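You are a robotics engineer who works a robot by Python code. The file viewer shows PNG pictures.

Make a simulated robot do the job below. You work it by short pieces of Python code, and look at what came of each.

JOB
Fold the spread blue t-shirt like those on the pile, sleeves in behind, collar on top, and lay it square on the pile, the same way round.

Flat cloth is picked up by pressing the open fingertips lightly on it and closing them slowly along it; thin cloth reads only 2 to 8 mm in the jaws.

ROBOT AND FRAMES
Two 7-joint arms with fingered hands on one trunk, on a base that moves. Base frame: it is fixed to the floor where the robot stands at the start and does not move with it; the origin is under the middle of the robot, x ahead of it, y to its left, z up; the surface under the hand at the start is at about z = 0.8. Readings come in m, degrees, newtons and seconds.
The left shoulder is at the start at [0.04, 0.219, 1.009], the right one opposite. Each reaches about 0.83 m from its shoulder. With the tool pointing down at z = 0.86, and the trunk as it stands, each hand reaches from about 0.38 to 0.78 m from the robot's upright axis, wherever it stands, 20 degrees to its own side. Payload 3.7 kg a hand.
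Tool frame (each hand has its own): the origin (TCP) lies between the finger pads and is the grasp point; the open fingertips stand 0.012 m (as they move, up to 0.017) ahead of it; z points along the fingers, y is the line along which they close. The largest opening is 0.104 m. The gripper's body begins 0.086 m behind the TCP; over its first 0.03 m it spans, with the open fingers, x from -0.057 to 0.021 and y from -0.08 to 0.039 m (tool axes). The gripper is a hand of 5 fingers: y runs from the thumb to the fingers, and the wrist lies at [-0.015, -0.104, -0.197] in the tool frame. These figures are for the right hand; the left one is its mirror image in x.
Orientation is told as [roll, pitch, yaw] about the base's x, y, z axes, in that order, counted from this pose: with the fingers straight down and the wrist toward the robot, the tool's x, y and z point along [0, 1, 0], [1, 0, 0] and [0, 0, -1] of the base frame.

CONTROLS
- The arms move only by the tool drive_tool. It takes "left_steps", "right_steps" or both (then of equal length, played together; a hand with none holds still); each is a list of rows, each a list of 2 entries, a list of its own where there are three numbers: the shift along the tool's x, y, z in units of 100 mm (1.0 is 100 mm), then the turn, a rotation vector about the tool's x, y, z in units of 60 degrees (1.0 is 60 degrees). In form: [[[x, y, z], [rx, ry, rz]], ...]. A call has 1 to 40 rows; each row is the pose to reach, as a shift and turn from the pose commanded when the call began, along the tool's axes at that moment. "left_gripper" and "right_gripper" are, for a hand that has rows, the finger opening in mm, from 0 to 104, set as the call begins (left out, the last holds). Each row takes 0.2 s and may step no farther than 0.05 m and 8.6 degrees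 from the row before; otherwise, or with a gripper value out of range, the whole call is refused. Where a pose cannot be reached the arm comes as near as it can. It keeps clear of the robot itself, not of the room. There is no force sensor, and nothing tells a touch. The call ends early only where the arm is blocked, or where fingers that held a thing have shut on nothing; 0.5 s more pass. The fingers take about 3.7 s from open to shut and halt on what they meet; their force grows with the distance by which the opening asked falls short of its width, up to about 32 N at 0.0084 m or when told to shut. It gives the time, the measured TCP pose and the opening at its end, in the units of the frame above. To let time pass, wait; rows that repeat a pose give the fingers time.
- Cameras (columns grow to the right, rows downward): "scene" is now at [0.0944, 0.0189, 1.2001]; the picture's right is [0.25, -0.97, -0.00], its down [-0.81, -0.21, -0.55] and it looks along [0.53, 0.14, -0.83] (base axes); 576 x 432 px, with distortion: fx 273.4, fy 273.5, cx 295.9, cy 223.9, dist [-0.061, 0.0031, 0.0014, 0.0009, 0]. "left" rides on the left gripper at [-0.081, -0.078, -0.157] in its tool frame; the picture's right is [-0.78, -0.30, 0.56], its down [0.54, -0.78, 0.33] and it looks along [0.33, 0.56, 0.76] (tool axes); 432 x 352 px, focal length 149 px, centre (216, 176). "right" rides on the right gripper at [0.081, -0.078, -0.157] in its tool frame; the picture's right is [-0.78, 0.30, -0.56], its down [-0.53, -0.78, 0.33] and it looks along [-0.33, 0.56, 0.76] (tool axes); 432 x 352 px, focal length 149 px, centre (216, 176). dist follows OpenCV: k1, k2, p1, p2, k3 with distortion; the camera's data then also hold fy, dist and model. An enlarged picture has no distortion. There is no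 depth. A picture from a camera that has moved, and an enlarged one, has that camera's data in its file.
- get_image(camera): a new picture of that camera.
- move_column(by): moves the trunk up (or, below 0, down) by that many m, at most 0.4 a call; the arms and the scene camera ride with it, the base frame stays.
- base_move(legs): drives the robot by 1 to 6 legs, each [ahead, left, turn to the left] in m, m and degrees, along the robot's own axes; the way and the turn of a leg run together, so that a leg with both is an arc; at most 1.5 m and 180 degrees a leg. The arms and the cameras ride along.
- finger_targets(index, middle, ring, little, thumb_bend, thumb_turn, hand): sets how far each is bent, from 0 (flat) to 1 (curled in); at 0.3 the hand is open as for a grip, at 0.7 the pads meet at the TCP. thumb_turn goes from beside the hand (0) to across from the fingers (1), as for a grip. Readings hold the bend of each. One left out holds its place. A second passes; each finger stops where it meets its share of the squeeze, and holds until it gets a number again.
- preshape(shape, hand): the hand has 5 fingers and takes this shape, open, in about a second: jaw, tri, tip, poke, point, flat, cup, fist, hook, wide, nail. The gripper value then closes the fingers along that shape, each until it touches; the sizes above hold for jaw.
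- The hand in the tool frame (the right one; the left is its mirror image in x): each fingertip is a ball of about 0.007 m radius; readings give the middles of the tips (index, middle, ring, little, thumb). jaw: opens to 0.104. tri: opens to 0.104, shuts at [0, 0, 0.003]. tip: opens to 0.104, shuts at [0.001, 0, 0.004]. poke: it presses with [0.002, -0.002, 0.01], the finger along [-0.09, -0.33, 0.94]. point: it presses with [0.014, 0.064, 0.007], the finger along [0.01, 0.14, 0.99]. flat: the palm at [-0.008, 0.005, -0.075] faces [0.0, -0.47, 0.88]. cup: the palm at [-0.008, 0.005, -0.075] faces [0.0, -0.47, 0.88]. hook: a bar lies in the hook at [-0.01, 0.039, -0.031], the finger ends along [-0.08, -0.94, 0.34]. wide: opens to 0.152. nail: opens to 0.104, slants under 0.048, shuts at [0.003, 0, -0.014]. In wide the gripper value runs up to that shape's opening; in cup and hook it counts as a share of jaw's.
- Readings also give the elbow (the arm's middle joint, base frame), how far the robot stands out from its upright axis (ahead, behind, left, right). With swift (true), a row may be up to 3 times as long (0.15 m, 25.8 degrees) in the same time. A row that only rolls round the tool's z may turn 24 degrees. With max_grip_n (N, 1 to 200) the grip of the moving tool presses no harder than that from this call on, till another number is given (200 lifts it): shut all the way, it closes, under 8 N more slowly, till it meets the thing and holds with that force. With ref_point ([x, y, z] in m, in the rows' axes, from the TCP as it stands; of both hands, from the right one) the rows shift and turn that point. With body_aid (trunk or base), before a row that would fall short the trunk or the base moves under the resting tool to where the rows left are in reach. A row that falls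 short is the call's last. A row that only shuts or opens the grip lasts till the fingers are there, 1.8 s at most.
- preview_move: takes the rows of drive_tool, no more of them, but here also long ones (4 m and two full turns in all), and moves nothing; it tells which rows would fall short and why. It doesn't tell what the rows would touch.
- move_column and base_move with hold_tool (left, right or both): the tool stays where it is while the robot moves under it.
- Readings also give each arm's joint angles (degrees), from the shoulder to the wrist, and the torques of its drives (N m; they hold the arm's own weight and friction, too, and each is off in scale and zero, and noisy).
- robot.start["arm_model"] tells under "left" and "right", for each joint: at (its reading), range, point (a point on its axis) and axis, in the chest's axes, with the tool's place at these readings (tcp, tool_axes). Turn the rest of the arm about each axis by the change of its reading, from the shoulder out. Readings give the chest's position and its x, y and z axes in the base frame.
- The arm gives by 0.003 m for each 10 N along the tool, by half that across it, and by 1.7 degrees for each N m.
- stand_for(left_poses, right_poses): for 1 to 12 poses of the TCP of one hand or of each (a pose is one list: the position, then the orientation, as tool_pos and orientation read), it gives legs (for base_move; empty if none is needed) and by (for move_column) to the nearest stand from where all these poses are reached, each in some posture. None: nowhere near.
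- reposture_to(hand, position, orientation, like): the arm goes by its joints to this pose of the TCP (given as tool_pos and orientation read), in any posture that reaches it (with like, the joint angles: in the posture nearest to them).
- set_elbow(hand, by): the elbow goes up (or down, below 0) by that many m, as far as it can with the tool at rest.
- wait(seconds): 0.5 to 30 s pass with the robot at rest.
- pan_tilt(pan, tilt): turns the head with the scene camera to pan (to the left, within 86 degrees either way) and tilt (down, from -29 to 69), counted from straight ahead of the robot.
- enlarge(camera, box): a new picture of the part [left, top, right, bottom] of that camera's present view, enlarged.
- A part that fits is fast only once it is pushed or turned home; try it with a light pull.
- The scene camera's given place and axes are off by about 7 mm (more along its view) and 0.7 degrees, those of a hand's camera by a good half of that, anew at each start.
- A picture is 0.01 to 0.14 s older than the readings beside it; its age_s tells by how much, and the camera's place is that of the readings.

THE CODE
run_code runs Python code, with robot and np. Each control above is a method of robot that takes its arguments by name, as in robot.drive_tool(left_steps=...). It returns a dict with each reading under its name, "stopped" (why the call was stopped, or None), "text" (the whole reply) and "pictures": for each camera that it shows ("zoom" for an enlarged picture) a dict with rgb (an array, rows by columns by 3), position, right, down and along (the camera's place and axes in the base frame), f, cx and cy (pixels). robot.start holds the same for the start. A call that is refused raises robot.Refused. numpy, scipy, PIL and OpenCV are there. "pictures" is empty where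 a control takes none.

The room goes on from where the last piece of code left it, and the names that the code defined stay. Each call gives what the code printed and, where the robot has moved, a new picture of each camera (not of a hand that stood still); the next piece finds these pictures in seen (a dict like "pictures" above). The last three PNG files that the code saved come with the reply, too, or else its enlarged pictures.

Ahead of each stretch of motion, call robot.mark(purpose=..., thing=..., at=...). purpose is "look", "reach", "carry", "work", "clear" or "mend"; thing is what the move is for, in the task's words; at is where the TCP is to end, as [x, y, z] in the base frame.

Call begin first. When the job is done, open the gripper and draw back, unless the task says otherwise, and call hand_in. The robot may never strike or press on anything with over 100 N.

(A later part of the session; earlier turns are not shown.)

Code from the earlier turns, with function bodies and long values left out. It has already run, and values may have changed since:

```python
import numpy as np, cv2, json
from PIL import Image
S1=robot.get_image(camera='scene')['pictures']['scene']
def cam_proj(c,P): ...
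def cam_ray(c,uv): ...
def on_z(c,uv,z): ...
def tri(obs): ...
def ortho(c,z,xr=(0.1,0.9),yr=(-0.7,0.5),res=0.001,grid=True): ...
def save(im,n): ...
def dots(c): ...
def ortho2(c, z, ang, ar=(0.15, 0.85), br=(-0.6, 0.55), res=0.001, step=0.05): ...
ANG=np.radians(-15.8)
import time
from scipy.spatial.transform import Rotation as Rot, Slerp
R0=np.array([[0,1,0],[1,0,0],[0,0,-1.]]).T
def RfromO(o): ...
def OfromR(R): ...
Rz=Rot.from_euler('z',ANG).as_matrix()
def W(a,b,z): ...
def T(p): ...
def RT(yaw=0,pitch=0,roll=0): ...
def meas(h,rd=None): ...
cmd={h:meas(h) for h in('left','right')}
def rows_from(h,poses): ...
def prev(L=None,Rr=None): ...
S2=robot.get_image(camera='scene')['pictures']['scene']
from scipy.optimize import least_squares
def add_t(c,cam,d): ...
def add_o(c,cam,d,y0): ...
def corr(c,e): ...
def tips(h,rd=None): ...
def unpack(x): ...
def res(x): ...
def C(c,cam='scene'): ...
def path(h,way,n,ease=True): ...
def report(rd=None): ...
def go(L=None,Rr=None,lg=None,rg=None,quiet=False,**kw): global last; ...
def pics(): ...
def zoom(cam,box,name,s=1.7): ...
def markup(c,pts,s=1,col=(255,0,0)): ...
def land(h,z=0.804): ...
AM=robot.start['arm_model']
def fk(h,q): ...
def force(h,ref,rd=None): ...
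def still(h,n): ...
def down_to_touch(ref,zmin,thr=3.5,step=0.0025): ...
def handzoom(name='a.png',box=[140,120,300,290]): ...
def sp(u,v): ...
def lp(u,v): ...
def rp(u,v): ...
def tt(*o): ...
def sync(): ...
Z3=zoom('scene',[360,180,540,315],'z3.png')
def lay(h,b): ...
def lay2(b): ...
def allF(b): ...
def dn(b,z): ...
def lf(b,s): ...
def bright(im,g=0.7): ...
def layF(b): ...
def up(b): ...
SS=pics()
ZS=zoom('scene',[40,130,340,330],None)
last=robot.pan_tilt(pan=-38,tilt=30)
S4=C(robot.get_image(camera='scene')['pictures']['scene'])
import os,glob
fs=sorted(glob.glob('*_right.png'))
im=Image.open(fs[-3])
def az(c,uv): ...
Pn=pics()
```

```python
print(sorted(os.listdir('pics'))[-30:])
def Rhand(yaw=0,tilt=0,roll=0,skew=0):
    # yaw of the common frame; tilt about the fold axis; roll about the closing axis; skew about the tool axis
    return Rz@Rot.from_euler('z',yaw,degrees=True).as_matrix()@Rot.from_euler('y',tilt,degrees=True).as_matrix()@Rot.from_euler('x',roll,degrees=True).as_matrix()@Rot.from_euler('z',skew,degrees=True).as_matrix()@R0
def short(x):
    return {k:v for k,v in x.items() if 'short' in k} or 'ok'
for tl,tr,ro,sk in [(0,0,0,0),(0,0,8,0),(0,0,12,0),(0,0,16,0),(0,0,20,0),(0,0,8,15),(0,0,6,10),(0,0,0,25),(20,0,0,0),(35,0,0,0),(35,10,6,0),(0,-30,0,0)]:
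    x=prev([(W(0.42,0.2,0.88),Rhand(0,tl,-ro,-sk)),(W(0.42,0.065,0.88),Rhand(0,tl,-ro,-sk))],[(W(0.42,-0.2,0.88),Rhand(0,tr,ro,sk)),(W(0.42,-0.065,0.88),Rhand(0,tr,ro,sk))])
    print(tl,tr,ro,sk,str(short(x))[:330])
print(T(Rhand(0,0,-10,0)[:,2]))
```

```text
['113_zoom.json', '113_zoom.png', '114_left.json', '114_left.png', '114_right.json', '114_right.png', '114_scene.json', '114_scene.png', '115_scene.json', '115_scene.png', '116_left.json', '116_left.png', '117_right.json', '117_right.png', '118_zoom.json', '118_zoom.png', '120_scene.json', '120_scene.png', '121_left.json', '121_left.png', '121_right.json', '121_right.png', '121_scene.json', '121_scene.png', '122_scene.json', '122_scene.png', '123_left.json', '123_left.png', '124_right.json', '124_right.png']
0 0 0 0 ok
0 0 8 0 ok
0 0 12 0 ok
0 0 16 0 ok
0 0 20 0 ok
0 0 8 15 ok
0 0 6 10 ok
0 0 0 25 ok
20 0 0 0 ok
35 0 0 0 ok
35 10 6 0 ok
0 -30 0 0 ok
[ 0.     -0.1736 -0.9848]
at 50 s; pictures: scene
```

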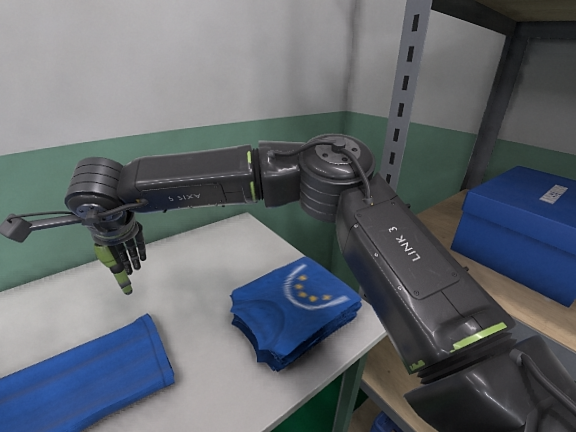

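```python
fs=sorted(glob.glob('pics/*_right.png')); print(fs)
def load(f,cam):
    j=json.load(open(f[:-4]+'.json')); c={k:(np.array(v) if isinstance(v,list) else v) for k,v in j.items()}; c['rgb']=np.array(Image.open(f).convert('RGB')); return C(c,cam)
print(json.load(open(fs[-1][:-4]+'.json')))
for f in fs: print(f,T(load(f,'right')['position']))
```

```text
['pics/000_right.png', 'pics/001_right.png', 'pics/006_right.png', 'pics/009_right.png', 'pics/014_right.png', 'pics/017_right.png', 'pics/020_right.png', 'pics/025_right.png', 'pics/027_right.png', 'pics/031_right.png', 'pics/036_right.png', 'pics/041_right.png', 'pics/046_right.png', 'pics/051_right.png', 'pics/055_right.png', 'pics/060_right.png', 'pics/066_right.png', 'pics/072_right.png', 'pics/078_right.png', 'pics/083_right.png', 'pics/089_right.png', 'pics/094_right.png', 'pics/101_right.png', 'pics/107_right.png', 'pics/114_right.png', 'pics/117_right.png', 'pics/121_right.png', 'pics/124_right.png', 'pics/137_right.png']
{'position': [0.444, -0.0753, 1.0682], 'right': [0.1123, -0.8378, 0.5344], 'down': [-0.914, -0.298, -0.2752], 'along': [0.3898, -0.4575, -0.7992], 'f': 148.9, 'cx': 216.0, 'cy': 176.0, 'age_s': 0.085}
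pics/000_right.png [ 0.4682 -0.0191  1.2408]
pics/001_right.png [ 0.4682 -0.0191  1.2408]
pics/006_right.png [ 0.4685 -0.0193  1.2408]
pics/009_right.png [ 0.4685 -0.0193  1.2408]
pics/014_right.png [ 0.4685 -0.0193  1.2408]
pics/017_right.png [ 0.4685 -0.0193  1.2408]
pics/020_right.png [0.3272 0.0453 0.9885]
pics/025_right.png [0.3272 0.0453 0.9885]
pics/027_right.png [0.3268 0.0454 0.971 ]
pics/031_right.png [0.327  0.0456 0.9699]
pics/036_right.png [0.3261 0.0453 0.9704]
pics/041_right.png [0.3632 0.0423 1.0522]
pics/046_right.png [0.4582 0.0404 1.1324]
pics/051_right.png [0.4586 0.0423 1.1323]
pics/055_right.png [0.4586 0.0423 1.1323]
pics/060_right.png [0.2738 0.0415 0.9355]
pics/066_right.png [0.2151 0.0419 0.921 ]
pics/072_right.png [0.4129 0.0452 1.0363]
pics/078_right.png [0.4129 0.0452 1.0363]
pics/083_right.png [0.4395 0.0468 0.97  ]
pics/089_right.png [0.4197 0.0473 0.9704]
pics/094_right.png [0.2889 0.0426 1.096 ]
pics/101_right.png [0.2822 0.0433 1.1231]
pics/107_right.png [0.5095 0.0443 0.9974]
pics/114_right.png [0.4497 0.0474 1.0674]
pics/117_right.png [0.4497 0.0474 1.0674]
pics/121_right.png [0.4499 0.0475 1.067 ]
pics/124_right.png [0.4499 0.0475 1.067 ]
pics/137_right.png [0.4499 0.0475 1.067 ]
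at 50 s; pictures: none, as the robot has not moved
```

```python
c101=load('pics/101_right.png','right')
save(cv2.resize(bright(c101['rgb'][220:352,140:360],0.6),None,fx=6,fy=6,interpolation=cv2.INTER_CUBIC),'a.png')
zz=zoom('scene',[0,140,170,300],None)
p,R=meas('right')
pts=[(p+np.array([[0.081,-0.078,-0.157]])@R.T,(255,0,0)),(p+np.array([[-0.015,-0.104,-0.197]])@R.T,(0,255,0)),(p+np.array([[0,0,0]])@R.T,(255,255,0))]
save(markup(zz,pts,2),'b.png')
print(np.linalg.norm(zz['position']-pts[0][0]),zz['f']*2)
```

```text
0.4596171895588597 1357.2
at 50 s; pictures: a.png, b.png
```

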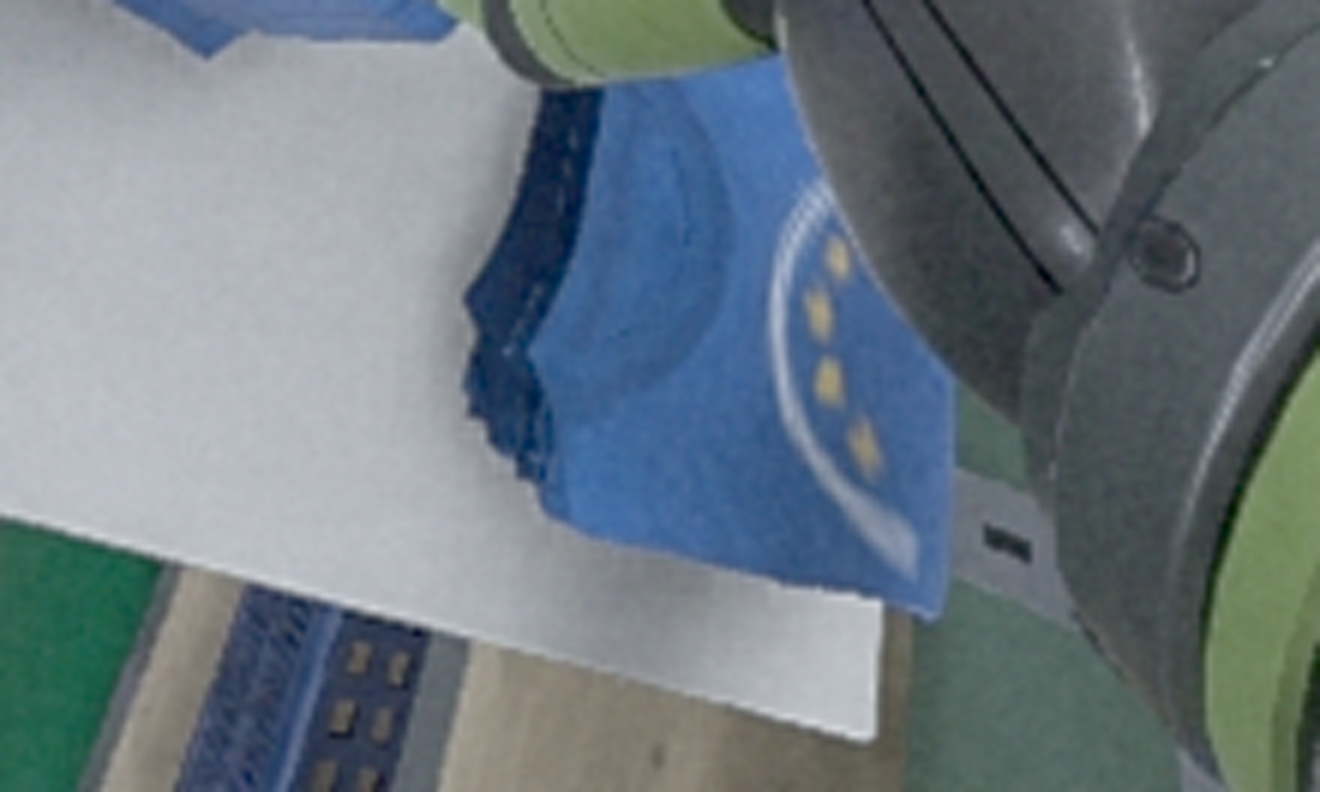

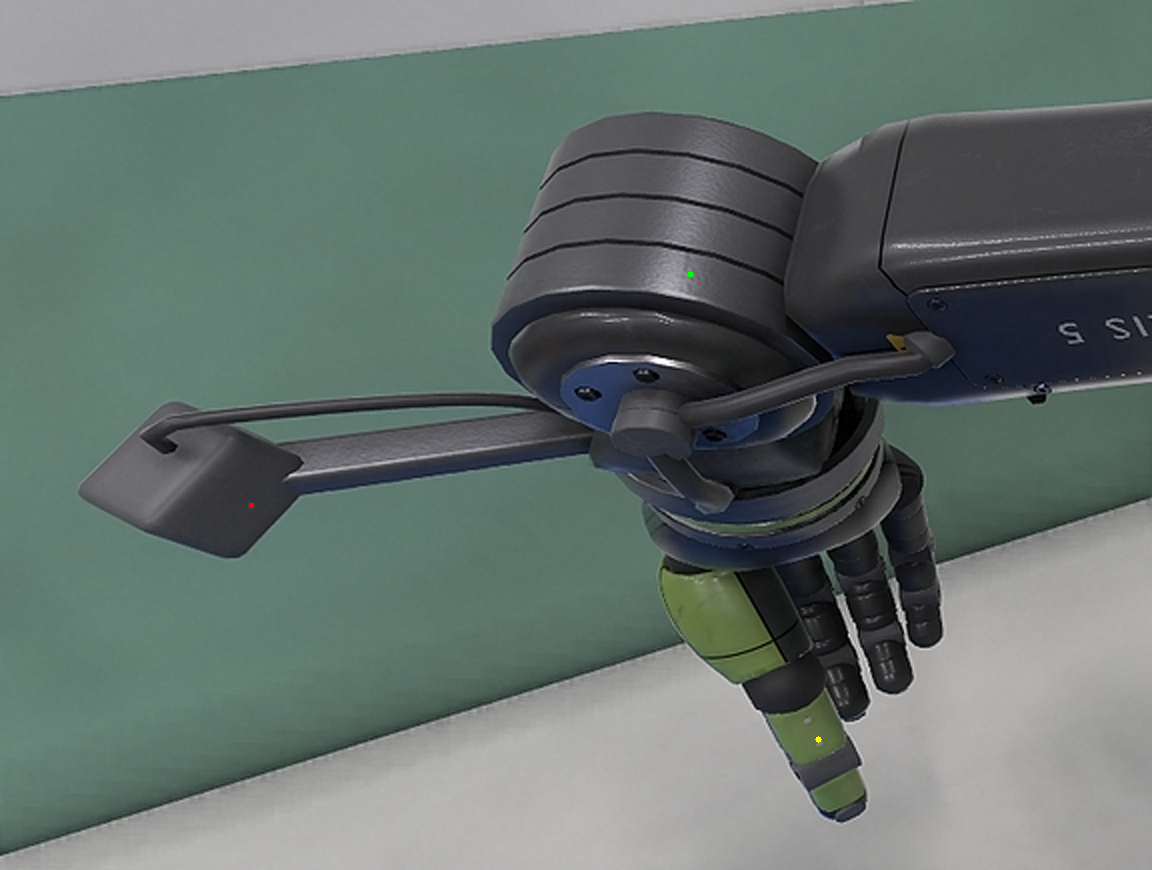

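```python
bs=[az(c101,(140+1007/6,220+542/6)),az(S4,(400,110)),az(Z3,(890/1.7,490/1.7)),az(C(S1),(370+322/6,270+218/6))]
A=np.zeros((2,2));b=np.zeros(2)
for p,a,e in bs:
    n=np.array([-np.sin(np.radians(a)),np.cos(np.radians(a))]); A+=np.outer(n,n); b+=n*(n@p[:2])
post=np.linalg.solve(A,b); print(bs,post)
def on_b(c,uv,b0):
    d=T(cam_ray(c,uv)[0]); p=T(c['position']); return p+d*(b0-p[1])/d[1]
print('post edges',on_b(S4,(405,10),post[1]),on_b(S4,(431,5),post[1]),'beam',on_b(S4,(431,9),post[1]))
def c1(u,v): return (c101,np.array([140+u/6,220+v/6]))
def z3(u,v): return (Z3,np.array([u,v])/1.7)
print('near collar tip',tt(c1(530,350),z3(167,463)),'bottom tip',tt(c1(464,297),z3(121,515)))
print('dots',tt(c1(838,258),z3(482,272)),tt(c1(818,313),z3(488,322)),tt(c1(828,378),z3(548,364)),tt(c1(862,445),z3(636,394)))
print('near right corner',tt(c1(938,612),z3(864,497)))
for z in(0.848,): print([T(on_z(*z3(u,v),z)[0])[:2].round(3) for u,v in[(80,240),(167,463),(120,155),(300,552),(575,134),(864,497),(720,290)]])
print('box',[T(on_z(S4,uv,z)[0]) for uv,z in[((452,247),0.72),((568,306),0.72)]], 'shelf far edge', [T(on_z(S4,(440,202),z)[0]) for z in(0.68,0.72,0.76)])
zs=ZS; zl=zoom('left',[150,60,432,352],None); zr=zoom('right',[0,60,282,352],None); wl=zl['rgb'].shape[1]
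for a,b in [((611,420),(493,285)),((526,451),(488,350)),((532,489),(524,380)),((571,518),(582,395)),((668,377),(504,233)),((215,576),(362,490)),((313,418),(310,354))]: print(tt(sp(*a),lp(*b)))
print('hem far',tt(sp(1118,345),rp(1060,308)))
save(np.hstack([ortho2(SS['left'],0.812,ANG,(0.28,0.56),(0.1,0.42),0.0005),ortho2(SS['right'],0.812,ANG,(0.28,0.56),(-0.1,0.25),0.0005)]),'a.png')
```

```text
[(array([0.282, 0.043, 1.123]), np.float64(-90.3), np.float64(-29.1)), (array([ 0.033, -0.05 ,  1.24 ]), np.float64(-57.8), np.float64(-6.3)), (array([0.037, 0.005, 1.215]), np.float64(-61.5), np.float64(-38.2)), (array([0.094, 0.004, 1.201]), np.float64(-67.0), np.float64(-60.0))] [ 0.2801 -0.4406]
post edges [ 0.2976 -0.4406  1.3173] [ 0.2604 -0.4406  1.3194] beam [ 0.2595 -0.4406  1.315 ]
near collar tip (array([ 0.279, -0.173,  0.854]), [array([-0.3,  0. ]), array([ 0.8, -0.7])]) bottom tip (array([ 0.286, -0.171,  0.815]), [array([-0.5,  0. ]), array([ 1.4, -1.1])])
dots (array([ 0.348, -0.307,  0.861]), [array([-0.1,  0. ]), array([ 0.2, -0.2])]) (array([ 0.326, -0.299,  0.86 ]), [array([-0.2,  0. ]), array([ 0.6, -0.7])]) (array([ 0.307, -0.311,  0.859]), [array([ 0., -0.]), array([-0.,  0.])]) (array([ 0.291, -0.331,  0.862]), [array([ 0.2, -0. ]), array([-0.4,  0.5])])
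near right corner (array([ 0.251, -0.382,  0.861]), [array([-0.4,  0. ]), array([ 1. , -1.1])])
[array([ 0.383, -0.175]), array([ 0.283, -0.176]), array([ 0.429, -0.203]), array([ 0.248, -0.206]), array([ 0.432, -0.393]), array([ 0.258, -0.395]), array([ 0.346, -0.402])]
box [array([ 0.2962, -0.9426,  0.72  ]), array([-0.0394, -0.9271,  0.72  ])] shelf far edge [array([ 0.5408, -1.3582,  0.68  ]), array([ 0.5045, -1.2647,  0.72  ]), array([ 0.4683, -1.1712,  0.76  ])]
(array([0.462, 0.226, 0.81 ]), [array([-1.5,  0.8]), array([ 0.7, -1.4])])
(array([0.427, 0.255, 0.824]), [array([-1.1,  0.4]), array([ 0.6, -1. ])])
(array([0.406, 0.248, 0.819]), [array([-1.2,  0.4]), array([ 0.7, -1.1])])
(array([0.39 , 0.227, 0.814]), [array([-1.5,  0.6]), array([ 0.8, -1.4])])
(array([0.488, 0.2  , 0.816]), [array([-1. ,  0.7]), array([ 0.5, -1.2])])
(array([0.373, 0.387, 0.804]), [array([-0.7, -0. ]), array([ 0.3, -0.4])])
(array([0.473, 0.383, 0.81 ]), [array([-1.,  0.]), array([ 0.5, -0.5])])
hem far (array([ 0.507, -0.048,  0.813]), [array([-0.1,  0.1]), array([0.1, 0. ])])
at 50 s; pictures: a.png
```

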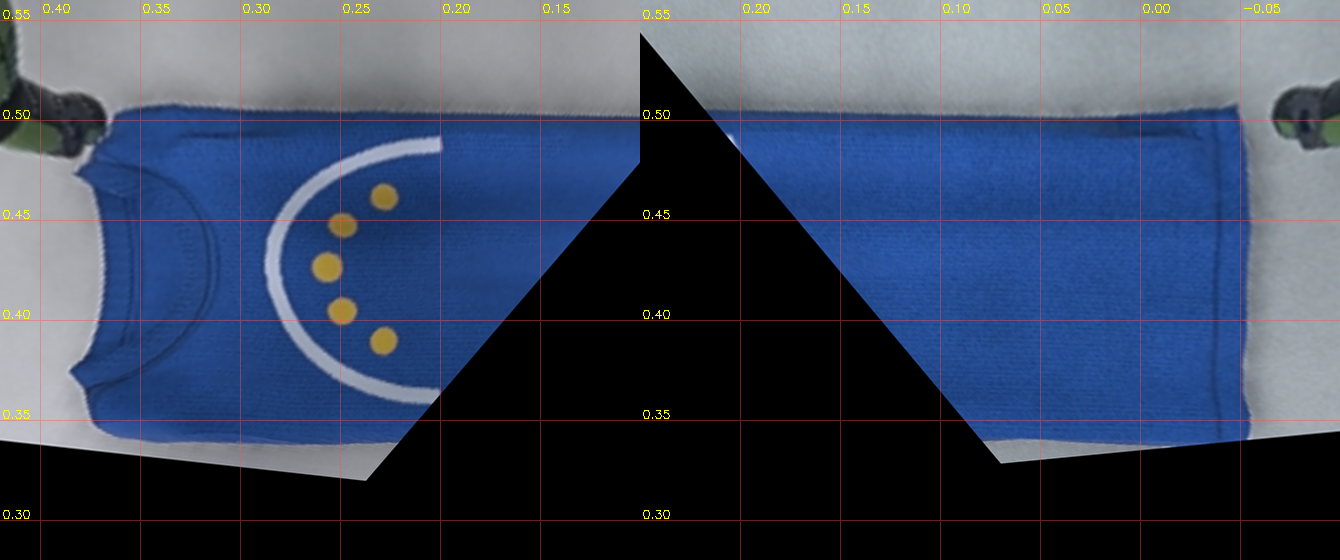

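```python
def chest(st):  # st=(a,b,heading deg in table frame,dz)
    return np.array([st[0],st[1],1.0082+st[3]]),Rot.from_euler('z',st[2],degrees=True).as_matrix()
def ik(h,st,p,R,q0,elev=None):
    c,Rc=chest(st); pt=Rc.T@(T(p)-c); Rt=Rc.T@Rz.T@R
    lo,hi=np.array(AM[h]['range']).T
    def f(q):
        t,Rr,pts,ax=fk(h,q)
        o=np.r_[(t-pt)*1000,Rot.from_matrix(Rr@Rt.T).as_rotvec(degrees=True)*3,(q-q0)*0.003]
        if elev is not None: o=np.r_[o,(pts[3][2]-elev)*30]
        return o
    s=least_squares(f,np.clip(q0,lo+1,hi-1),bounds=(lo,hi),max_nfev=60)
    return s.x,np.linalg.norm(s.fun[:6])
def body(h,st,q,opening=0.0):
    c,Rc=chest(st); t,Rr,pts,ax=fk(h,q); g=lambda v:(Rc@np.array(v).T).T+c
    m=1 if h=='right' else -1
    tl=lambda x,y,z:g(t+Rr@np.array([m*x,y,z]))
    sh,el,wr=g(pts[1]),g(pts[3]),g(pts[5])
    o=opening/2
    caps={'upper':(sh,el,0.055),'elbow':(el-0.03*Rc@ax[3],el+0.03*Rc@ax[3],0.055),'fore':(el,wr,0.045),'wrist':(wr-0.025*Rc@ax[5],wr+0.025*Rc@ax[5],0.043),
          'palm':(wr,tl(-0.017,-0.02,-0.105),0.04),'knuck':(tl(0.008,0.022,-0.085),tl(-0.042,0.022,-0.085),0.018),
          'idx':(tl(0.008,0.025+o,-0.05),tl(0.006,0.005+o,0.004),0.01),'lit':(tl(-0.047,0.025+o,-0.05),tl(-0.043,0.005+o,-0.012),0.01),
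          'thumb':(tl(0.003,-0.05,-0.09),tl(0,-0.012-o,0),0.016),'cam':(tl(0.087,-0.088,-0.17),tl(0.087,-0.088,-0.17),0.028),'brk':(tl(0.087,-0.085,-0.165),tl(0,-0.07,-0.15),0.01)}
    return caps
def segd(a,b,c,d):
    t=np.linspace(0,1,15)[:,None]; A=a+(b-a)*t; B=c+(d-c)*t
    return np.linalg.norm(A[:,None]-B[None],axis=2).min()
def gap(bl,br):
    return min((round(segd(u[0],u[1],v[0],v[1])-u[2]-v[2],3),k,j) for k,u in bl.items() for j,v in br.items())
def rackgap(bd):
    o=[]
    for k,(a,b,r_) in bd.items():
        Pp=a+(b-a)*np.linspace(0,1,10)[:,None]
        o.append((round(float(np.hypot(np.maximum(Pp[:,0]-0.30,0),np.maximum(Pp[:,1]+0.438,0)).min()-r_),3),k))
    return min(o)
qL=np.array(last['left_joint angles']); qR=np.array(last['right_joint angles'])
def HL(tilt=0,roll=0,skew=0): return Rhand(-90,tilt,-roll,-skew)
def HR(tilt=0,roll=0,skew=0): return Rhand(-90,tilt,roll,skew)
print(T(HL(20,20)[:,2]),T(HR(20,20)[:,2]))
def study(st,pl,pr,elev=0.09):
    a,e1=ik('left',st,*pl,qL,elev); b,e2=ik('right',st,*pr,qR,elev)
    bl,br=body('left',st,a),body('right',st,b)
    print(' L',a.round(),round(e1,1),'R',b.round(),round(e2,1),'\n   gap',gap(bl,br),'rack',rackgap(bl),rackgap(br),'elb',bl['fore'][0].round(2),br['fore'][0].round(2))
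for st in [(-0.07,0.22,-35,0),(-0.07,0.28,-45,0),(-0.08,0.33,-50,0)]:
    print(st)
    study(st,(W(.483,.157,.815),HL()),(W(.29,.157,.86),HR(0,15)))
    study(st,(W(.483,.157,.83),HL(0,35)),(W(.355,.157,.815),HR()))
    study(st,(W(.483,.157,.815),HL(0,19)),(W(.355,.157,.815),HR(0,19)))
    study(st,(W(.44,.05,1.02),HL(0,19)),(W(.31,.05,1.02),HR(0,19)))
for st in [(-0.09,0.03,-45,0),(-0.1,0.05,-55,0),(-0.08,0.08,-55,0)]:
    print(st)
    study(st,(W(.40,-.15,1.05),HL(15,19)),(W(.273,-.15,1.05),HR(15,19)))
    study(st,(W(.40,-.372,.88),HL(10,19)),(W(.273,-.372,.88),HR(0,19)))
```

```text
[-0.342   0.3214 -0.883 ] [ 0.342   0.3214 -0.883 ]
(-0.07, 0.22, -35, 0)
 L [ 125.   59. -137.   99.  128.  -40.  -38.] 0.0 R [105. -23. -92.  91. -98. 115. -11.] 2.6 
   gap (np.float64(0.036), 'cam', 'cam') rack (0.581, 'knuck') (0.355, 'elbow') elb [0.36 0.51 1.1 ] [ 0.14 -0.02  1.08]
 L [ 108.   49. -130.   66.  164.  -74.  -50.] 0.0 R [  93.  -23.  -90.   73. -108.  113.  -34.] 32.9 
   gap (np.float64(0.047), 'cam', 'cam') rack (0.596, 'idx') (0.354, 'elbow') elb [0.39 0.44 1.07] [ 0.15 -0.03  1.02]
 L [ 119.   52. -140.   82.  157.  -55.  -53.] 0.0 R [  88.  -23.  -91.   83. -122.  115.  -21.] 13.9 
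   gap (np.float64(0.03), 'cam', 'cam') rack (0.59, 'knuck') (0.355, 'elbow') elb [0.38 0.47 1.1 ] [ 0.15 -0.03  1.  ]
 L [110.  41. -87.  70. 129. -81. -14.] 0.0 R [123.  -5. -85.  90. -92. 115. -31.] 0.1 
   gap (np.float64(0.02), 'cam', 'cam') rack (0.475, 'knuck') (0.281, 'elbow') elb [0.39 0.4  1.1 ] [ 0.08 -0.09  1.18]
(-0.07, 0.28, -45, 0)
 L [ 133.   64. -145.  103.  121.  -38.  -28.] 0.0 R [ 108.  -22.  -94.   92. -100.  108.  -20.] 0.0 
   gap (np.float64(0.034), 'cam', 'cam') rack (0.581, 'knuck') (0.379, 'elbow') elb [0.39 0.52 1.1 ] [0.09 0.   1.1 ]
 L [ 114.   57. -136.   72.  164.  -67.  -47.] 0.0 R [  93.  -23.  -90.   75. -112.  108.  -43.] 37.6 
   gap (np.float64(0.057), 'cam', 'cam') rack (0.596, 'idx') (0.38, 'elbow') elb [0.42 0.47 1.07] [ 0.1  -0.    1.02]
 L [ 126.   59. -146.   86.  154.  -50.  -47.] 0.0 R [  88.  -23.  -91.   83. -126.  110.  -30.] 13.5 
   gap (np.float64(0.032), 'cam', 'cam') rack (0.59, 'knuck') (0.38, 'elbow') elb [0.41 0.49 1.1 ] [ 0.1 -0.   1. ]
 L [112.  47. -90.  72. 126. -78.  -9.] 0.0 R [ 116.   -6.  -79.   86. -104.  115.  -44.] 0.1 
   gap (np.float64(0.02), 'cam', 'cam') rack (0.475, 'knuck') (0.317, 'elbow') elb [0.42 0.41 1.1 ] [ 0.04 -0.06  1.15]
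(-0.08, 0.33, -50, 0)
 L [ 132.   64. -145.   99.  120.  -37.  -25.] 0.0 R [ 108.  -20.  -95.   90. -103.  104.  -28.] 0.0 
   gap (np.float64(0.034), 'cam', 'cam') rack (0.581, 'knuck') (0.403, 'elbow') elb [0.41 0.53 1.1 ] [0.05 0.03 1.1 ]
 L [ 113.   57. -135.   68.  164.  -67.  -45.] 0.0 R [  92.  -23.  -90.   71. -116.  105.  -51.] 37.5 
   gap (np.float64(0.061), 'cam', 'cam') rack (0.596, 'idx') (0.416, 'elbow') elb [0.42 0.47 1.07] [0.07 0.03 1.02]
 L [ 125.   58. -147.   83.  155.  -49.  -46.] 0.0 R [  88.  -23.  -91.   79. -129.  105.  -38.] 9.3 
   gap (np.float64(0.029), 'cam', 'cam') rack (0.59, 'knuck') (0.416, 'elbow') elb [0.41 0.49 1.1 ] [0.07 0.03 1.  ]
 L [112.  45. -90.  66. 124. -78.  -9.] 0.0 R [ 109.   -8.  -73.   80. -116.  115.  -56.] 0.0 
   gap (np.float64(0.02), 'cam', 'cam') rack (0.475, 'knuck') (0.359, 'elbow') elb [0.42 0.41 1.1 ] [ 0.01 -0.02  1.11]
(-0.09, 0.03, -45, 0)
 L [ 110.   43.  -75.   70.  116. -101.    2.] 0.0 R [116.  -7. -70.  83. -93. 115. -38.] 0.1 
   gap (np.float64(0.017), 'cam', 'cam') rack (0.255, 'knuck') (0.073, 'elbow') elb [0.4  0.14 1.1 ] [ 0.02 -0.31  1.15]
 L [ 105.    4. -134.   26.  164.  -72.  -28.] 0.1 R [ 107.   16. -101.   98. -114.   90.  -47.] 0.0 
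   gap (np.float64(0.026), 'cam', 'cam') rack (0.101, 'idx') (-0.038, 'elbow') elb [ 0.32 -0.06  1.08] [-0.06 -0.41  1.1 ]
(-0.1, 0.05, -55, 0)
 L [ 116.   55.  -83.   75.  118. -101.    4.] 0.0 R [ 112.  -17.  -64.   73. -104.  115.  -50.] 0.0 
   gap (np.float64(0.017), 'cam', 'cam') rack (0.255, 'knuck') (0.115, 'elbow') elb [0.41 0.14 1.1 ] [-0.01 -0.27  1.13]
 L [ 109.   20. -131.   40.  156.  -66.  -24.] 0.0 R [ 107.    4. -102.   83. -113.   83.  -56.] 0.0 
   gap (np.float64(0.026), 'cam', 'cam') rack (0.101, 'idx') (0.016, 'elbow') elb [ 0.35 -0.04  1.1 ] [-0.08 -0.36  1.1 ]
(-0.08, 0.08, -55, 0)
 L [113.  51. -80.  75. 116. -99.   7.] 0.0 R [ 111.  -11.  -65.   79. -102.  115.  -51.] 0.0 
   gap (np.float64(0.017), 'cam', 'cam') rack (0.255, 'knuck') (0.117, 'elbow') elb [0.43 0.15 1.1 ] [-0.01 -0.27  1.13]
 L [ 108.   12. -138.   32.  164.  -67.  -25.] 0.0 R [ 107.    9. -103.   86. -114.   81.  -58.] 0.0 
   gap (np.float64(0.026), 'cam', 'cam') rack (0.101, 'idx') (0.026, 'knuck') elb [ 0.34 -0.04  1.09] [-0.09 -0.34  1.1 ]
at 50 s; pictures: none, as the robot has not moved
```

```python
def margin(h,q):
    lo,hi=np.array(AM[h]['range']).T; m=np.minimum(q-lo,hi-q); m[3]=min(q[3]-25,hi[3]-q[3]); return m.min(),int(m.argmin())+1
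def best(h,st,pose,q0,els=(0.0,0.07,0.14)):
    o=[]
    for e in els:
        q,err=ik(h,st,*pose,q0,e)
        o.append((margin(h,q)[0] if err<1 else -err,e,q))
    return max(o,key=lambda t:t[0])
t0=time.time(); out=[]
qL0=np.array([115,55,-120,85,125,-55,-25.]); qR0=np.array([105,-10,-95,88,-105,100,-30.])
for b0 in(0.25,0.33,0.41):
  for hd in(-10,-25,-40):
    for dz in(0,0.12):
      st=(-0.07,b0,hd,dz)
      ms=[best('left',st,(W(.483,.157,.812),HL()),qL0),best('left',st,(W(.46,.157,1.0),HL(0,13)),qL0),best('right',st,(W(.355,.157,.812),HR()),qR0),best('right',st,(W(.355,.157,.825),HR(0,35)),qR0),best('right',st,(W(.33,.157,1.0),HR(0,25)),qR0)]
      print(st,[(round(m[0]),m[1]) for m in ms])
print(time.time()-t0)
```

```text
(-0.07, 0.25, -10, 0) [(42, 0.0), (20, 0.07), (16, 0.14), (18, 0.14), (0, 0.0)]
(-0.07, 0.25, -10, 0.12) [(23, 0.0), (33, 0.0), (14, 0.0), (11, 0.0), (7, 0.14)]
(-0.07, 0.25, -25, 0) [(57, 0.0), (31, 0.07), (4, 0.07), (9, 0.07), (0, 0.0)]
(-0.07, 0.25, -25, 0.12) [(31, 0.0), (41, 0.0), (1, 0.0), (5, 0.0), (11, 0.14)]
(-0.07, 0.25, -40, 0) [(43, 0.0), (34, 0.07), (-35, 0.0), (-1, 0.0), (0, 0.14)]
(-0.07, 0.25, -40, 0.12) [(30, 0.0), (44, 0.0), (-35, 0.0), (0, 0.0), (-1, 0.07)]
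(-0.07, 0.33, -10, 0) [(28, 0.0), (-8, 0.0), (21, 0.14), (20, 0.14), (0, 0.0)]
(-0.07, 0.33, -10, 0.12) [(5, 0.0), (15, 0.0), (14, 0.07), (12, 0.0), (9, 0.14)]
(-0.07, 0.33, -25, 0) [(51, 0.0), (31, 0.07), (10, 0.14), (18, 0.14), (0, 0.0)]
(-0.07, 0.33, -25, 0.12) [(29, 0.0), (42, 0.0), (14, 0.0), (18, 0.0), (14, 0.14)]
(-0.07, 0.33, -40, 0) [(51, 0.0), (36, 0.07), (0, 0.0), (10, 0.07), (1, 0.14)]
(-0.07, 0.33, -40, 0.12) [(31, 0.0), (45, 0.0), (0, 0.0), (5, 0.0), (11, 0.14)]
(-0.07, 0.41, -10, 0) [(-4, 0.14), (-24, 0.14), (19, 0.14), (17, 0.14), (0, 0.14)]
(-0.07, 0.41, -10, 0.12) [(-5, 0.0), (-10, 0.07), (15, 0.0), (15, 0.0), (13, 0.14)]
(-0.07, 0.41, -25, 0) [(34, 0.0), (9, 0.0), (20, 0.14), (23, 0.14), (0, 0.14)]
(-0.07, 0.41, -25, 0.12) [(21, 0.0), (24, 0.0), (19, 0.0), (22, 0.0), (18, 0.14)]
(-0.07, 0.41, -40, 0) [(55, 0.0), (35, 0.07), (9, 0.07), (22, 0.07), (7, 0.14)]
(-0.07, 0.41, -40, 0.12) [(30, 0.0), (45, 0.0), (6, 0.0), (18, 0.0), (22, 0.14)]
11.816516399383545
at 50 s; pictures: none, as the robot has not moved
```

```python
_body=body
def body(h,st,q,opening=0.0):
    c=_body(h,st,q,opening); a,b,r_=c['cam']; c['cam']=(a,b,0.022); return c
def HH(h,tilt=0,roll=0,skew=0,lev=0):
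    s=1 if h=='right' else -1
    e=lambda ax,d:Rot.from_euler(ax,d,degrees=True).as_matrix()
    return Rz@e('z',-90)@e('y',tilt)@e('z',s*skew)@e('x',s*roll)@e('y',lev)@R0
GA={'right':0.360,'left':0.478}; GB=0.158
st=(-0.07,0.33,-25,0.12)
for roll,skew in[(10,15),(10,18),(12,15)]:
    study(st,(W(GA['left'],GB,.814),HH('left',0,roll,skew,-1.7)),(W(GA['right'],GB,.814),HH('right',0,roll,skew,-1.7)),0.02)
tp=np.array([[0.006,0.035,0.004],[-0.011,0.035,0.0038],[-0.027,0.036,0.0002],[-0.042,0.037,-0.0125],[0,-0.036,0.003]])
print([T(W(GA['right'],GB,0)+HH('right',0,10,17,-1.7)@t).round(4) for t in tp])
for a0,b0,hd in[(-0.07,0.10,-40),(-0.07,0.05,-45),(-0.07,0.08,-50),(-0.07,0.04,-55),(-0.06,0.08,-60),(-0.06,0.03,-62)]:
    st=(a0,b0,hd,0.12); print(st)
    for b_,z_,tl in[(-0.14,1.04,10),(-0.372,0.885,0)]:
        o=[]
        for el in(-0.05,0.02,0.09):
            a,e1=ik('left',st,W(.397,b_,z_),HH('left',tl,12,15),qL0,el); b,e2=ik('right',st,W(.277,b_,z_),HH('right',tl,20,3),qR0,el)
            bl,br=body('left',st,a),body('right',st,b)
            o.append((round(margin('left',a)[0]-e1),round(margin('right',b)[0]-e2),float(gap(bl,br)[0]),rackgap({k:br[k] for k in('upper','elbow','fore')})[0]))
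        print('   ',o)
```

```text
L [  91.   16. -128.   48.  164.  -56.  -75.] 0.0 R [  95.   -5. -120.   92. -114.   89.  -24.] 0.0 
   gap (np.float64(0.013), 'cam', 'cam') rack (0.585, 'knuck') (0.39, 'elbow') elb [0.37 0.45 1.12] [0.18 0.02 1.15]
 L [  90.   14. -128.   44.  164.  -60.  -78.] 0.1 R [  95.   -4. -120.   94. -116.   88.  -26.] 0.0 
   gap (np.float64(0.024), 'cam', 'cam') rack (0.584, 'knuck') (0.384, 'elbow') elb [0.37 0.44 1.12] [0.17 0.02 1.15]
 L [  90.   15. -127.   44.  164.  -59.  -75.] 0.1 R [  95.   -4. -120.   94. -115.   89.  -22.] 0.0 
   gap (np.float64(0.025), 'cam', 'cam') rack (0.585, 'knuck') (0.387, 'elbow') elb [0.37 0.44 1.12] [0.17 0.02 1.15]
[array([ 0.3764,  0.1263, -0.0019]), array([ 0.3604,  0.1214, -0.0046]), array([ 0.345 ,  0.1158, -0.0038]), array([0.3289, 0.1102, 0.0061]), array([ 0.3502,  0.1925, -0.004 ])]
(-0.07, 0.1, -40, 0.12)
    [(10, 0, 0.033, 0.063), (27, 0, 0.032, 0.064), (34, 10, 0.032, 0.063)]
    [(-43, 23, 0.017, -0.01), (-43, 33, 0.017, -0.01), (-43, 18, 0.017, 0.005)]
(-0.07, 0.05, -45, 0.12)
    [(13, 0, 0.033, 0.056), (29, 0, 0.032, 0.056), (35, 8, 0.032, 0.056)]
    [(11, 22, 0.032, -0.037), (0, 33, 0.032, -0.037), (0, 22, 0.032, -0.02)]
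(-0.07, 0.08, -50, 0.12)
    [(14, 0, 0.033, 0.077), (30, 0, 0.032, 0.077), (36, 12, 0.032, 0.077)]
    [(7, 23, 0.032, 0.003), (0, 35, 0.032, 0.003), (0, 20, 0.032, 0.021)]
(-0.07, 0.04, -55, 0.12)
    [(15, 0, 0.033, 0.073), (30, 0, 0.032, 0.073), (24, 10, 0.032, 0.073)]
    [(36, 24, 0.032, -0.013), (27, 31, 0.032, -0.013), (0, 23, 0.032, 0.006)]
(-0.06, 0.08, -60, 0.12)
    [(16, 0, 0.033, 0.098), (31, 1, 0.032, 0.098), (22, 13, 0.032, 0.098)]
    [(33, 24, 0.032, 0.033), (26, 29, 0.032, 0.034), (0, 21, 0.032, 0.053)]
(-0.06, 0.03, -62, 0.12)
    [(16, 0, 0.033, 0.081), (31, 0, 0.032, 0.081), (0, 4, 0.032, 0.081)]
    [(50, 24, 0.032, -0.002), (35, 23, 0.032, -0.001), (0, 17, 0.032, 0.019)]
at 50 s; pictures: none, as the robot has not moved
```

```python
robot.mark(purpose="look",thing="floor to the left",at=list(cmd['left'][0]))
last=robot.pan_tilt(pan=62,tilt=58)
S5=C(robot.get_image(camera='scene')['pictures']['scene'])
save(cv2.resize(bright(S5['rgb'],0.6),None,fx=2,fy=2,interpolation=cv2.INTER_CUBIC),'a.png')
save(np.hstack([bright(ortho2(S5,0.0,ANG,(-0.8,0.8),(-0.3,1.4),0.0025,0.2),0.6),bright(ortho2(C(S2),0.0,ANG,(-0.8,0.8),(-0.6,1.1),0.0025,0.2),0.6)]),'b.png')
```

```text
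at 52 s; pictures: scene, a.png, b.png
```

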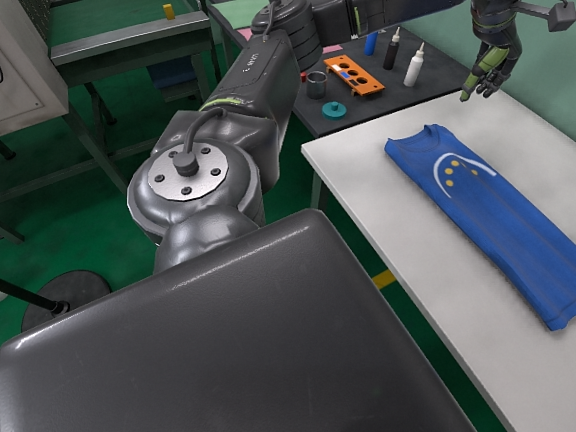

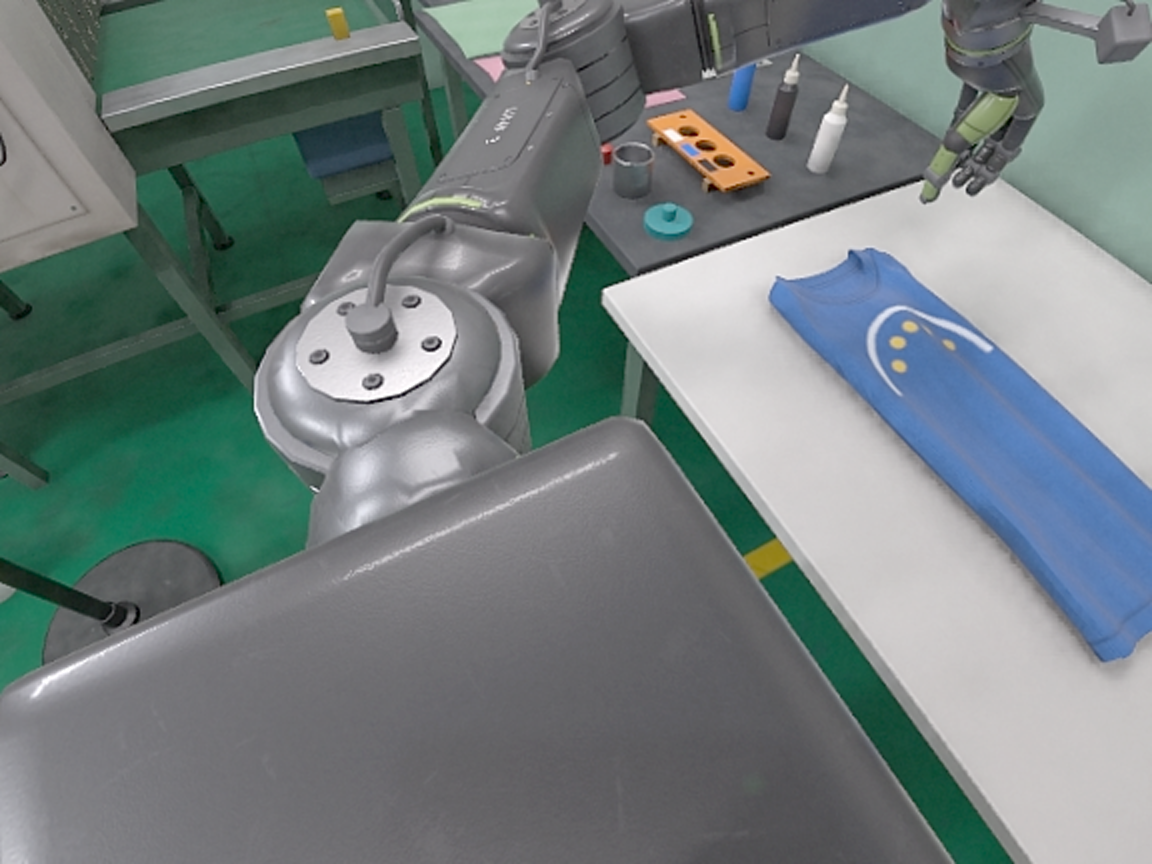

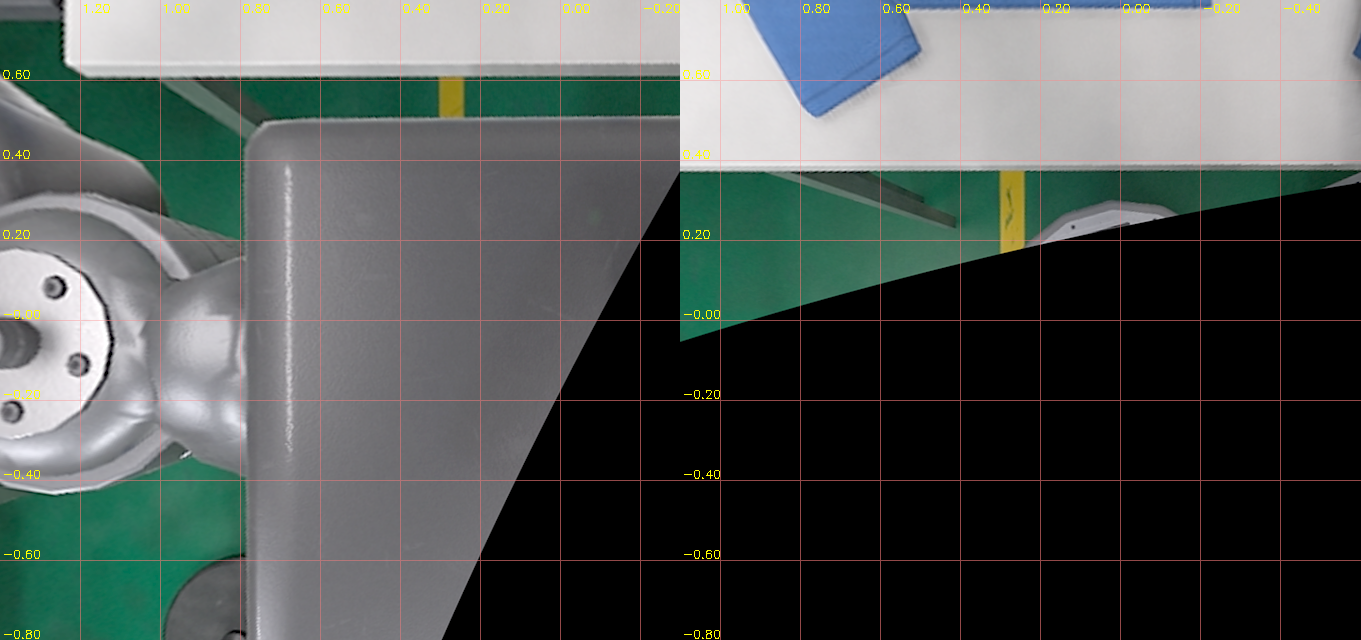

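```python
def stand():
    x,y,hd=last['robot x, y, heading']; p=T([x,y,0]); return (p[0],p[1],hd-np.degrees(ANG),last['chest position'][2]-1.0082)
def leg_to(a,b,hd):
    s=stand(); th=np.radians(hd-s[2]); d=np.array([a-s[0],b-s[1]]); ang=-(np.radians(s[2])+th/2)
    v=np.array([[np.cos(ang),-np.sin(ang)],[np.sin(ang),np.cos(ang)]])@d/np.sinc(th/2/np.pi)
    return [float(v[0]),float(v[1]),float(hd-s[2])]
robot.mark(purpose="reach",thing="blue t-shirt, middle line",at=list(W(0.42,GB,0.82)))
last=robot.pan_tilt(pan=2,tilt=50)
last=robot.move_column(by=0.12)
lg=leg_to(-0.08,0.33,-26); print(lg)
last=robot.base_move(legs=[lg])
sync(); report(); print(stand(),last['left_elbow'],last['right_elbow'])
z=C(robot.get_image(camera='scene')['pictures']['scene'])
save(ortho2(z,0.812,ANG,(0.15,0.65),(-0.5,0.5),0.0008),'c.png')
```

```text
[-0.08692346582373225, 0.3201441559030655, -25.9]
t 58.9 stopped None []
left tcp [0.5912 0.3659 1.0256] err [0.    0.    0.001] ori [  0.1   3.9 -26.3] w 0.0445 tipz [1.0199 1.0196 1.0235 1.0354 1.0245] 
   tq [21.01, 0.25, 8.39, 0.73, -0.17, 0.86, -0.03] q [89.5, 54.2, -69.9, 83.7, 71.7, -80.1, 27.4]
right tcp [0.428  0.0359 1.0261] err [0.    0.    0.001] ori [ -0.1   4.1 -26.1] w 0.0429 tipz [1.0202 1.0198 1.0226 1.0357 1.0255] 
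   tq [13.77, 1.13, 6.67, -1.74, -0.78, -0.28, -0.05] q [112.1, 16.9, -104.2, 80.1, -97.8, 71.3, -114.2]
(np.float64(-0.0807875523816411), np.float64(0.3225912915442442), np.float64(-26.2), 0.12080000000000002) [0.4981, 0.5179, 1.1349] [0.0571, -0.1048, 1.2409]
at 59 s; pictures: scene, right, left, c.png
```

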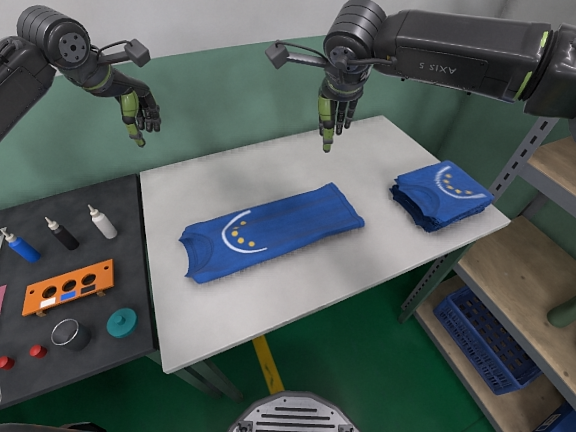

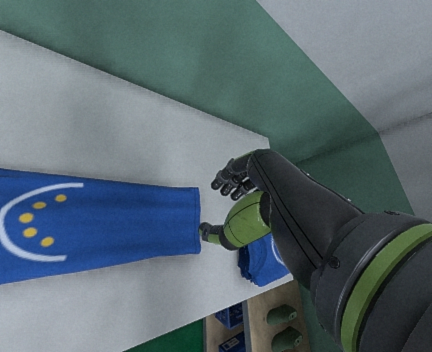

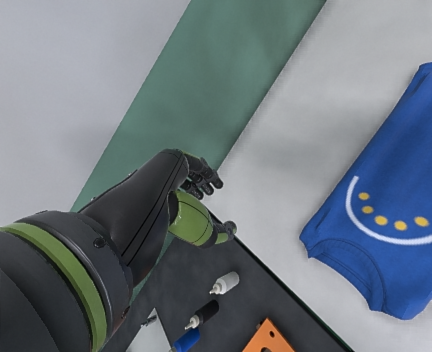

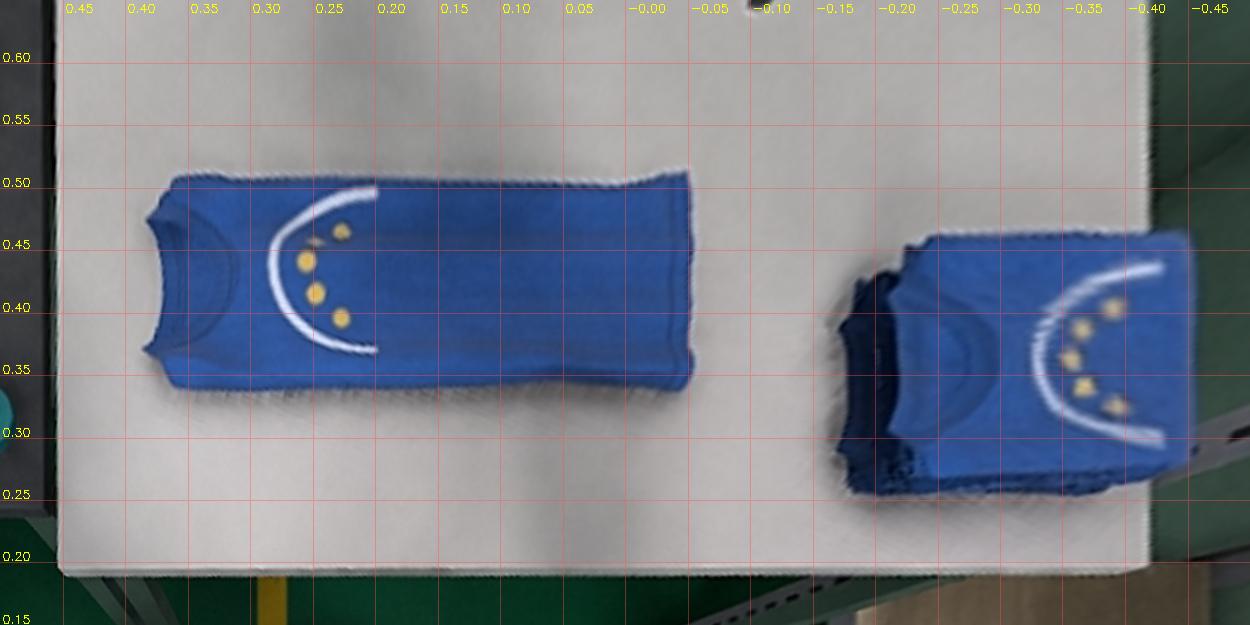

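```python
Z6=zoom('scene',[380,110,576,257],'a.png',2.0)
S6=z
def sim(st,Lp,Rp,qa=None,qb=None,op=0.0,every=1):
    qa=np.array(last['left_joint angles']) if qa is None else qa; qb=np.array(last['right_joint angles']) if qb is None else qb
    for i,(pl,pr) in enumerate(zip(Lp,Rp)):
        qa,e1=ik('left',st,*pl,qa); qb,e2=ik('right',st,*pr,qb)
        bl,br=body('left',st,qa,op),body('right',st,qb,op)
        if i%every==every-1 or i==len(Lp)-1: print(i,'marg',np.round(margin('left',qa)),np.round(margin('right',qb)),'err',round(e1),round(e2),'gap',*gap(bl,br),'rack',*rackgap(bl),*rackgap(br))
    return qa,qb
GA={'right':0.363,'left':0.477}; GB=0.158
GR={h:HH(h,0,11,17,-1.7) for h in GA}
Lp=path('left',[(W(0.53,0.22,0.93),HH('left',0,8,-10)),(W(GA['left']+0.008,GB,0.875),GR['left']),(W(GA['left'],GB,0.848),GR['left'])],18)
Rp=path('right',[(W(0.365,0.125,0.93),HH('right',0,8,35)),(W(GA['right']-0.008,GB,0.875),GR['right']),(W(GA['right'],GB,0.848),GR['right'])],18)
print(sim(stand(),Lp,Rp,op=0.056)); print(short(prev(Lp,Rp)))
```

```text
0 marg [37.  6.] [40.  2.] err 0 0 gap 0.143 cam cam rack 0.757 cam 0.289 elbow
1 marg [38.  6.] [40.  2.] err 0 0 gap 0.135 cam cam rack 0.754 cam 0.289 elbow
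2 marg [39.  6.] [40.  2.] err 0 0 gap 0.126 cam cam rack 0.751 cam 0.289 elbow
3 marg [41.  6.] [39.  2.] err 0 0 gap 0.117 cam cam rack 0.748 cam 0.29 elbow
4 marg [43.  6.] [39.  2.] err 0 0 gap 0.108 cam cam rack 0.745 cam 0.292 elbow
5 marg [44.  6.] [38.  2.] err 0 0 gap 0.099 cam cam rack 0.738 idx 0.295 elbow
6 marg [45.  6.] [37.  2.] err 0 0 gap 0.09 cam cam rack 0.717 idx 0.299 elbow
7 marg [45.  6.] [35.  2.] err 0 0 gap 0.082 cam cam rack 0.697 idx 0.304 elbow
8 marg [45.  6.] [34.  2.] err 0 0 gap 0.075 cam cam rack 0.677 idx 0.311 elbow
9 marg [45.  4.] [32.  2.] err 0 0 gap 0.068 cam cam rack 0.658 idx 0.318 elbow
10 marg [41.  4.] [30.  2.] err 0 0 gap 0.061 cam cam rack 0.64 idx 0.328 elbow
11 marg [37.  4.] [27.  2.] err 0 0 gap 0.053 cam cam rack 0.621 idx 0.339 elbow
12 marg [33.  4.] [25.  2.] err 0 0 gap 0.046 cam cam rack 0.602 idx 0.351 elbow
13 marg [29.  4.] [23.  2.] err 0 0 gap 0.042 cam cam rack 0.586 idx 0.361 elbow
14 marg [25.  4.] [21.  2.] err 0 0 gap 0.04 cam cam rack 0.573 idx 0.37 elbow
15 marg [21.  4.] [19.  2.] err 0 0 gap 0.038 cam cam rack 0.565 idx 0.376 elbow
16 marg [21.  4.] [19.  2.] err 0 0 gap 0.033 cam cam rack 0.561 idx 0.379 elbow
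17 marg [22.  4.] [18.  2.] err 0 0 gap 0.022 cam cam rack 0.56 idx 0.382 elbow
(array([ 71.1857,  20.1429, -64.855 ,  46.8032, 103.1683, -78.9358, -57.9533]), array([  97.0363,   -5.176 , -115.0915,   91.023 , -113.8069,   90.66  ,  -29.3   ]))
ok
at 59 s; pictures: scene, a.png
```

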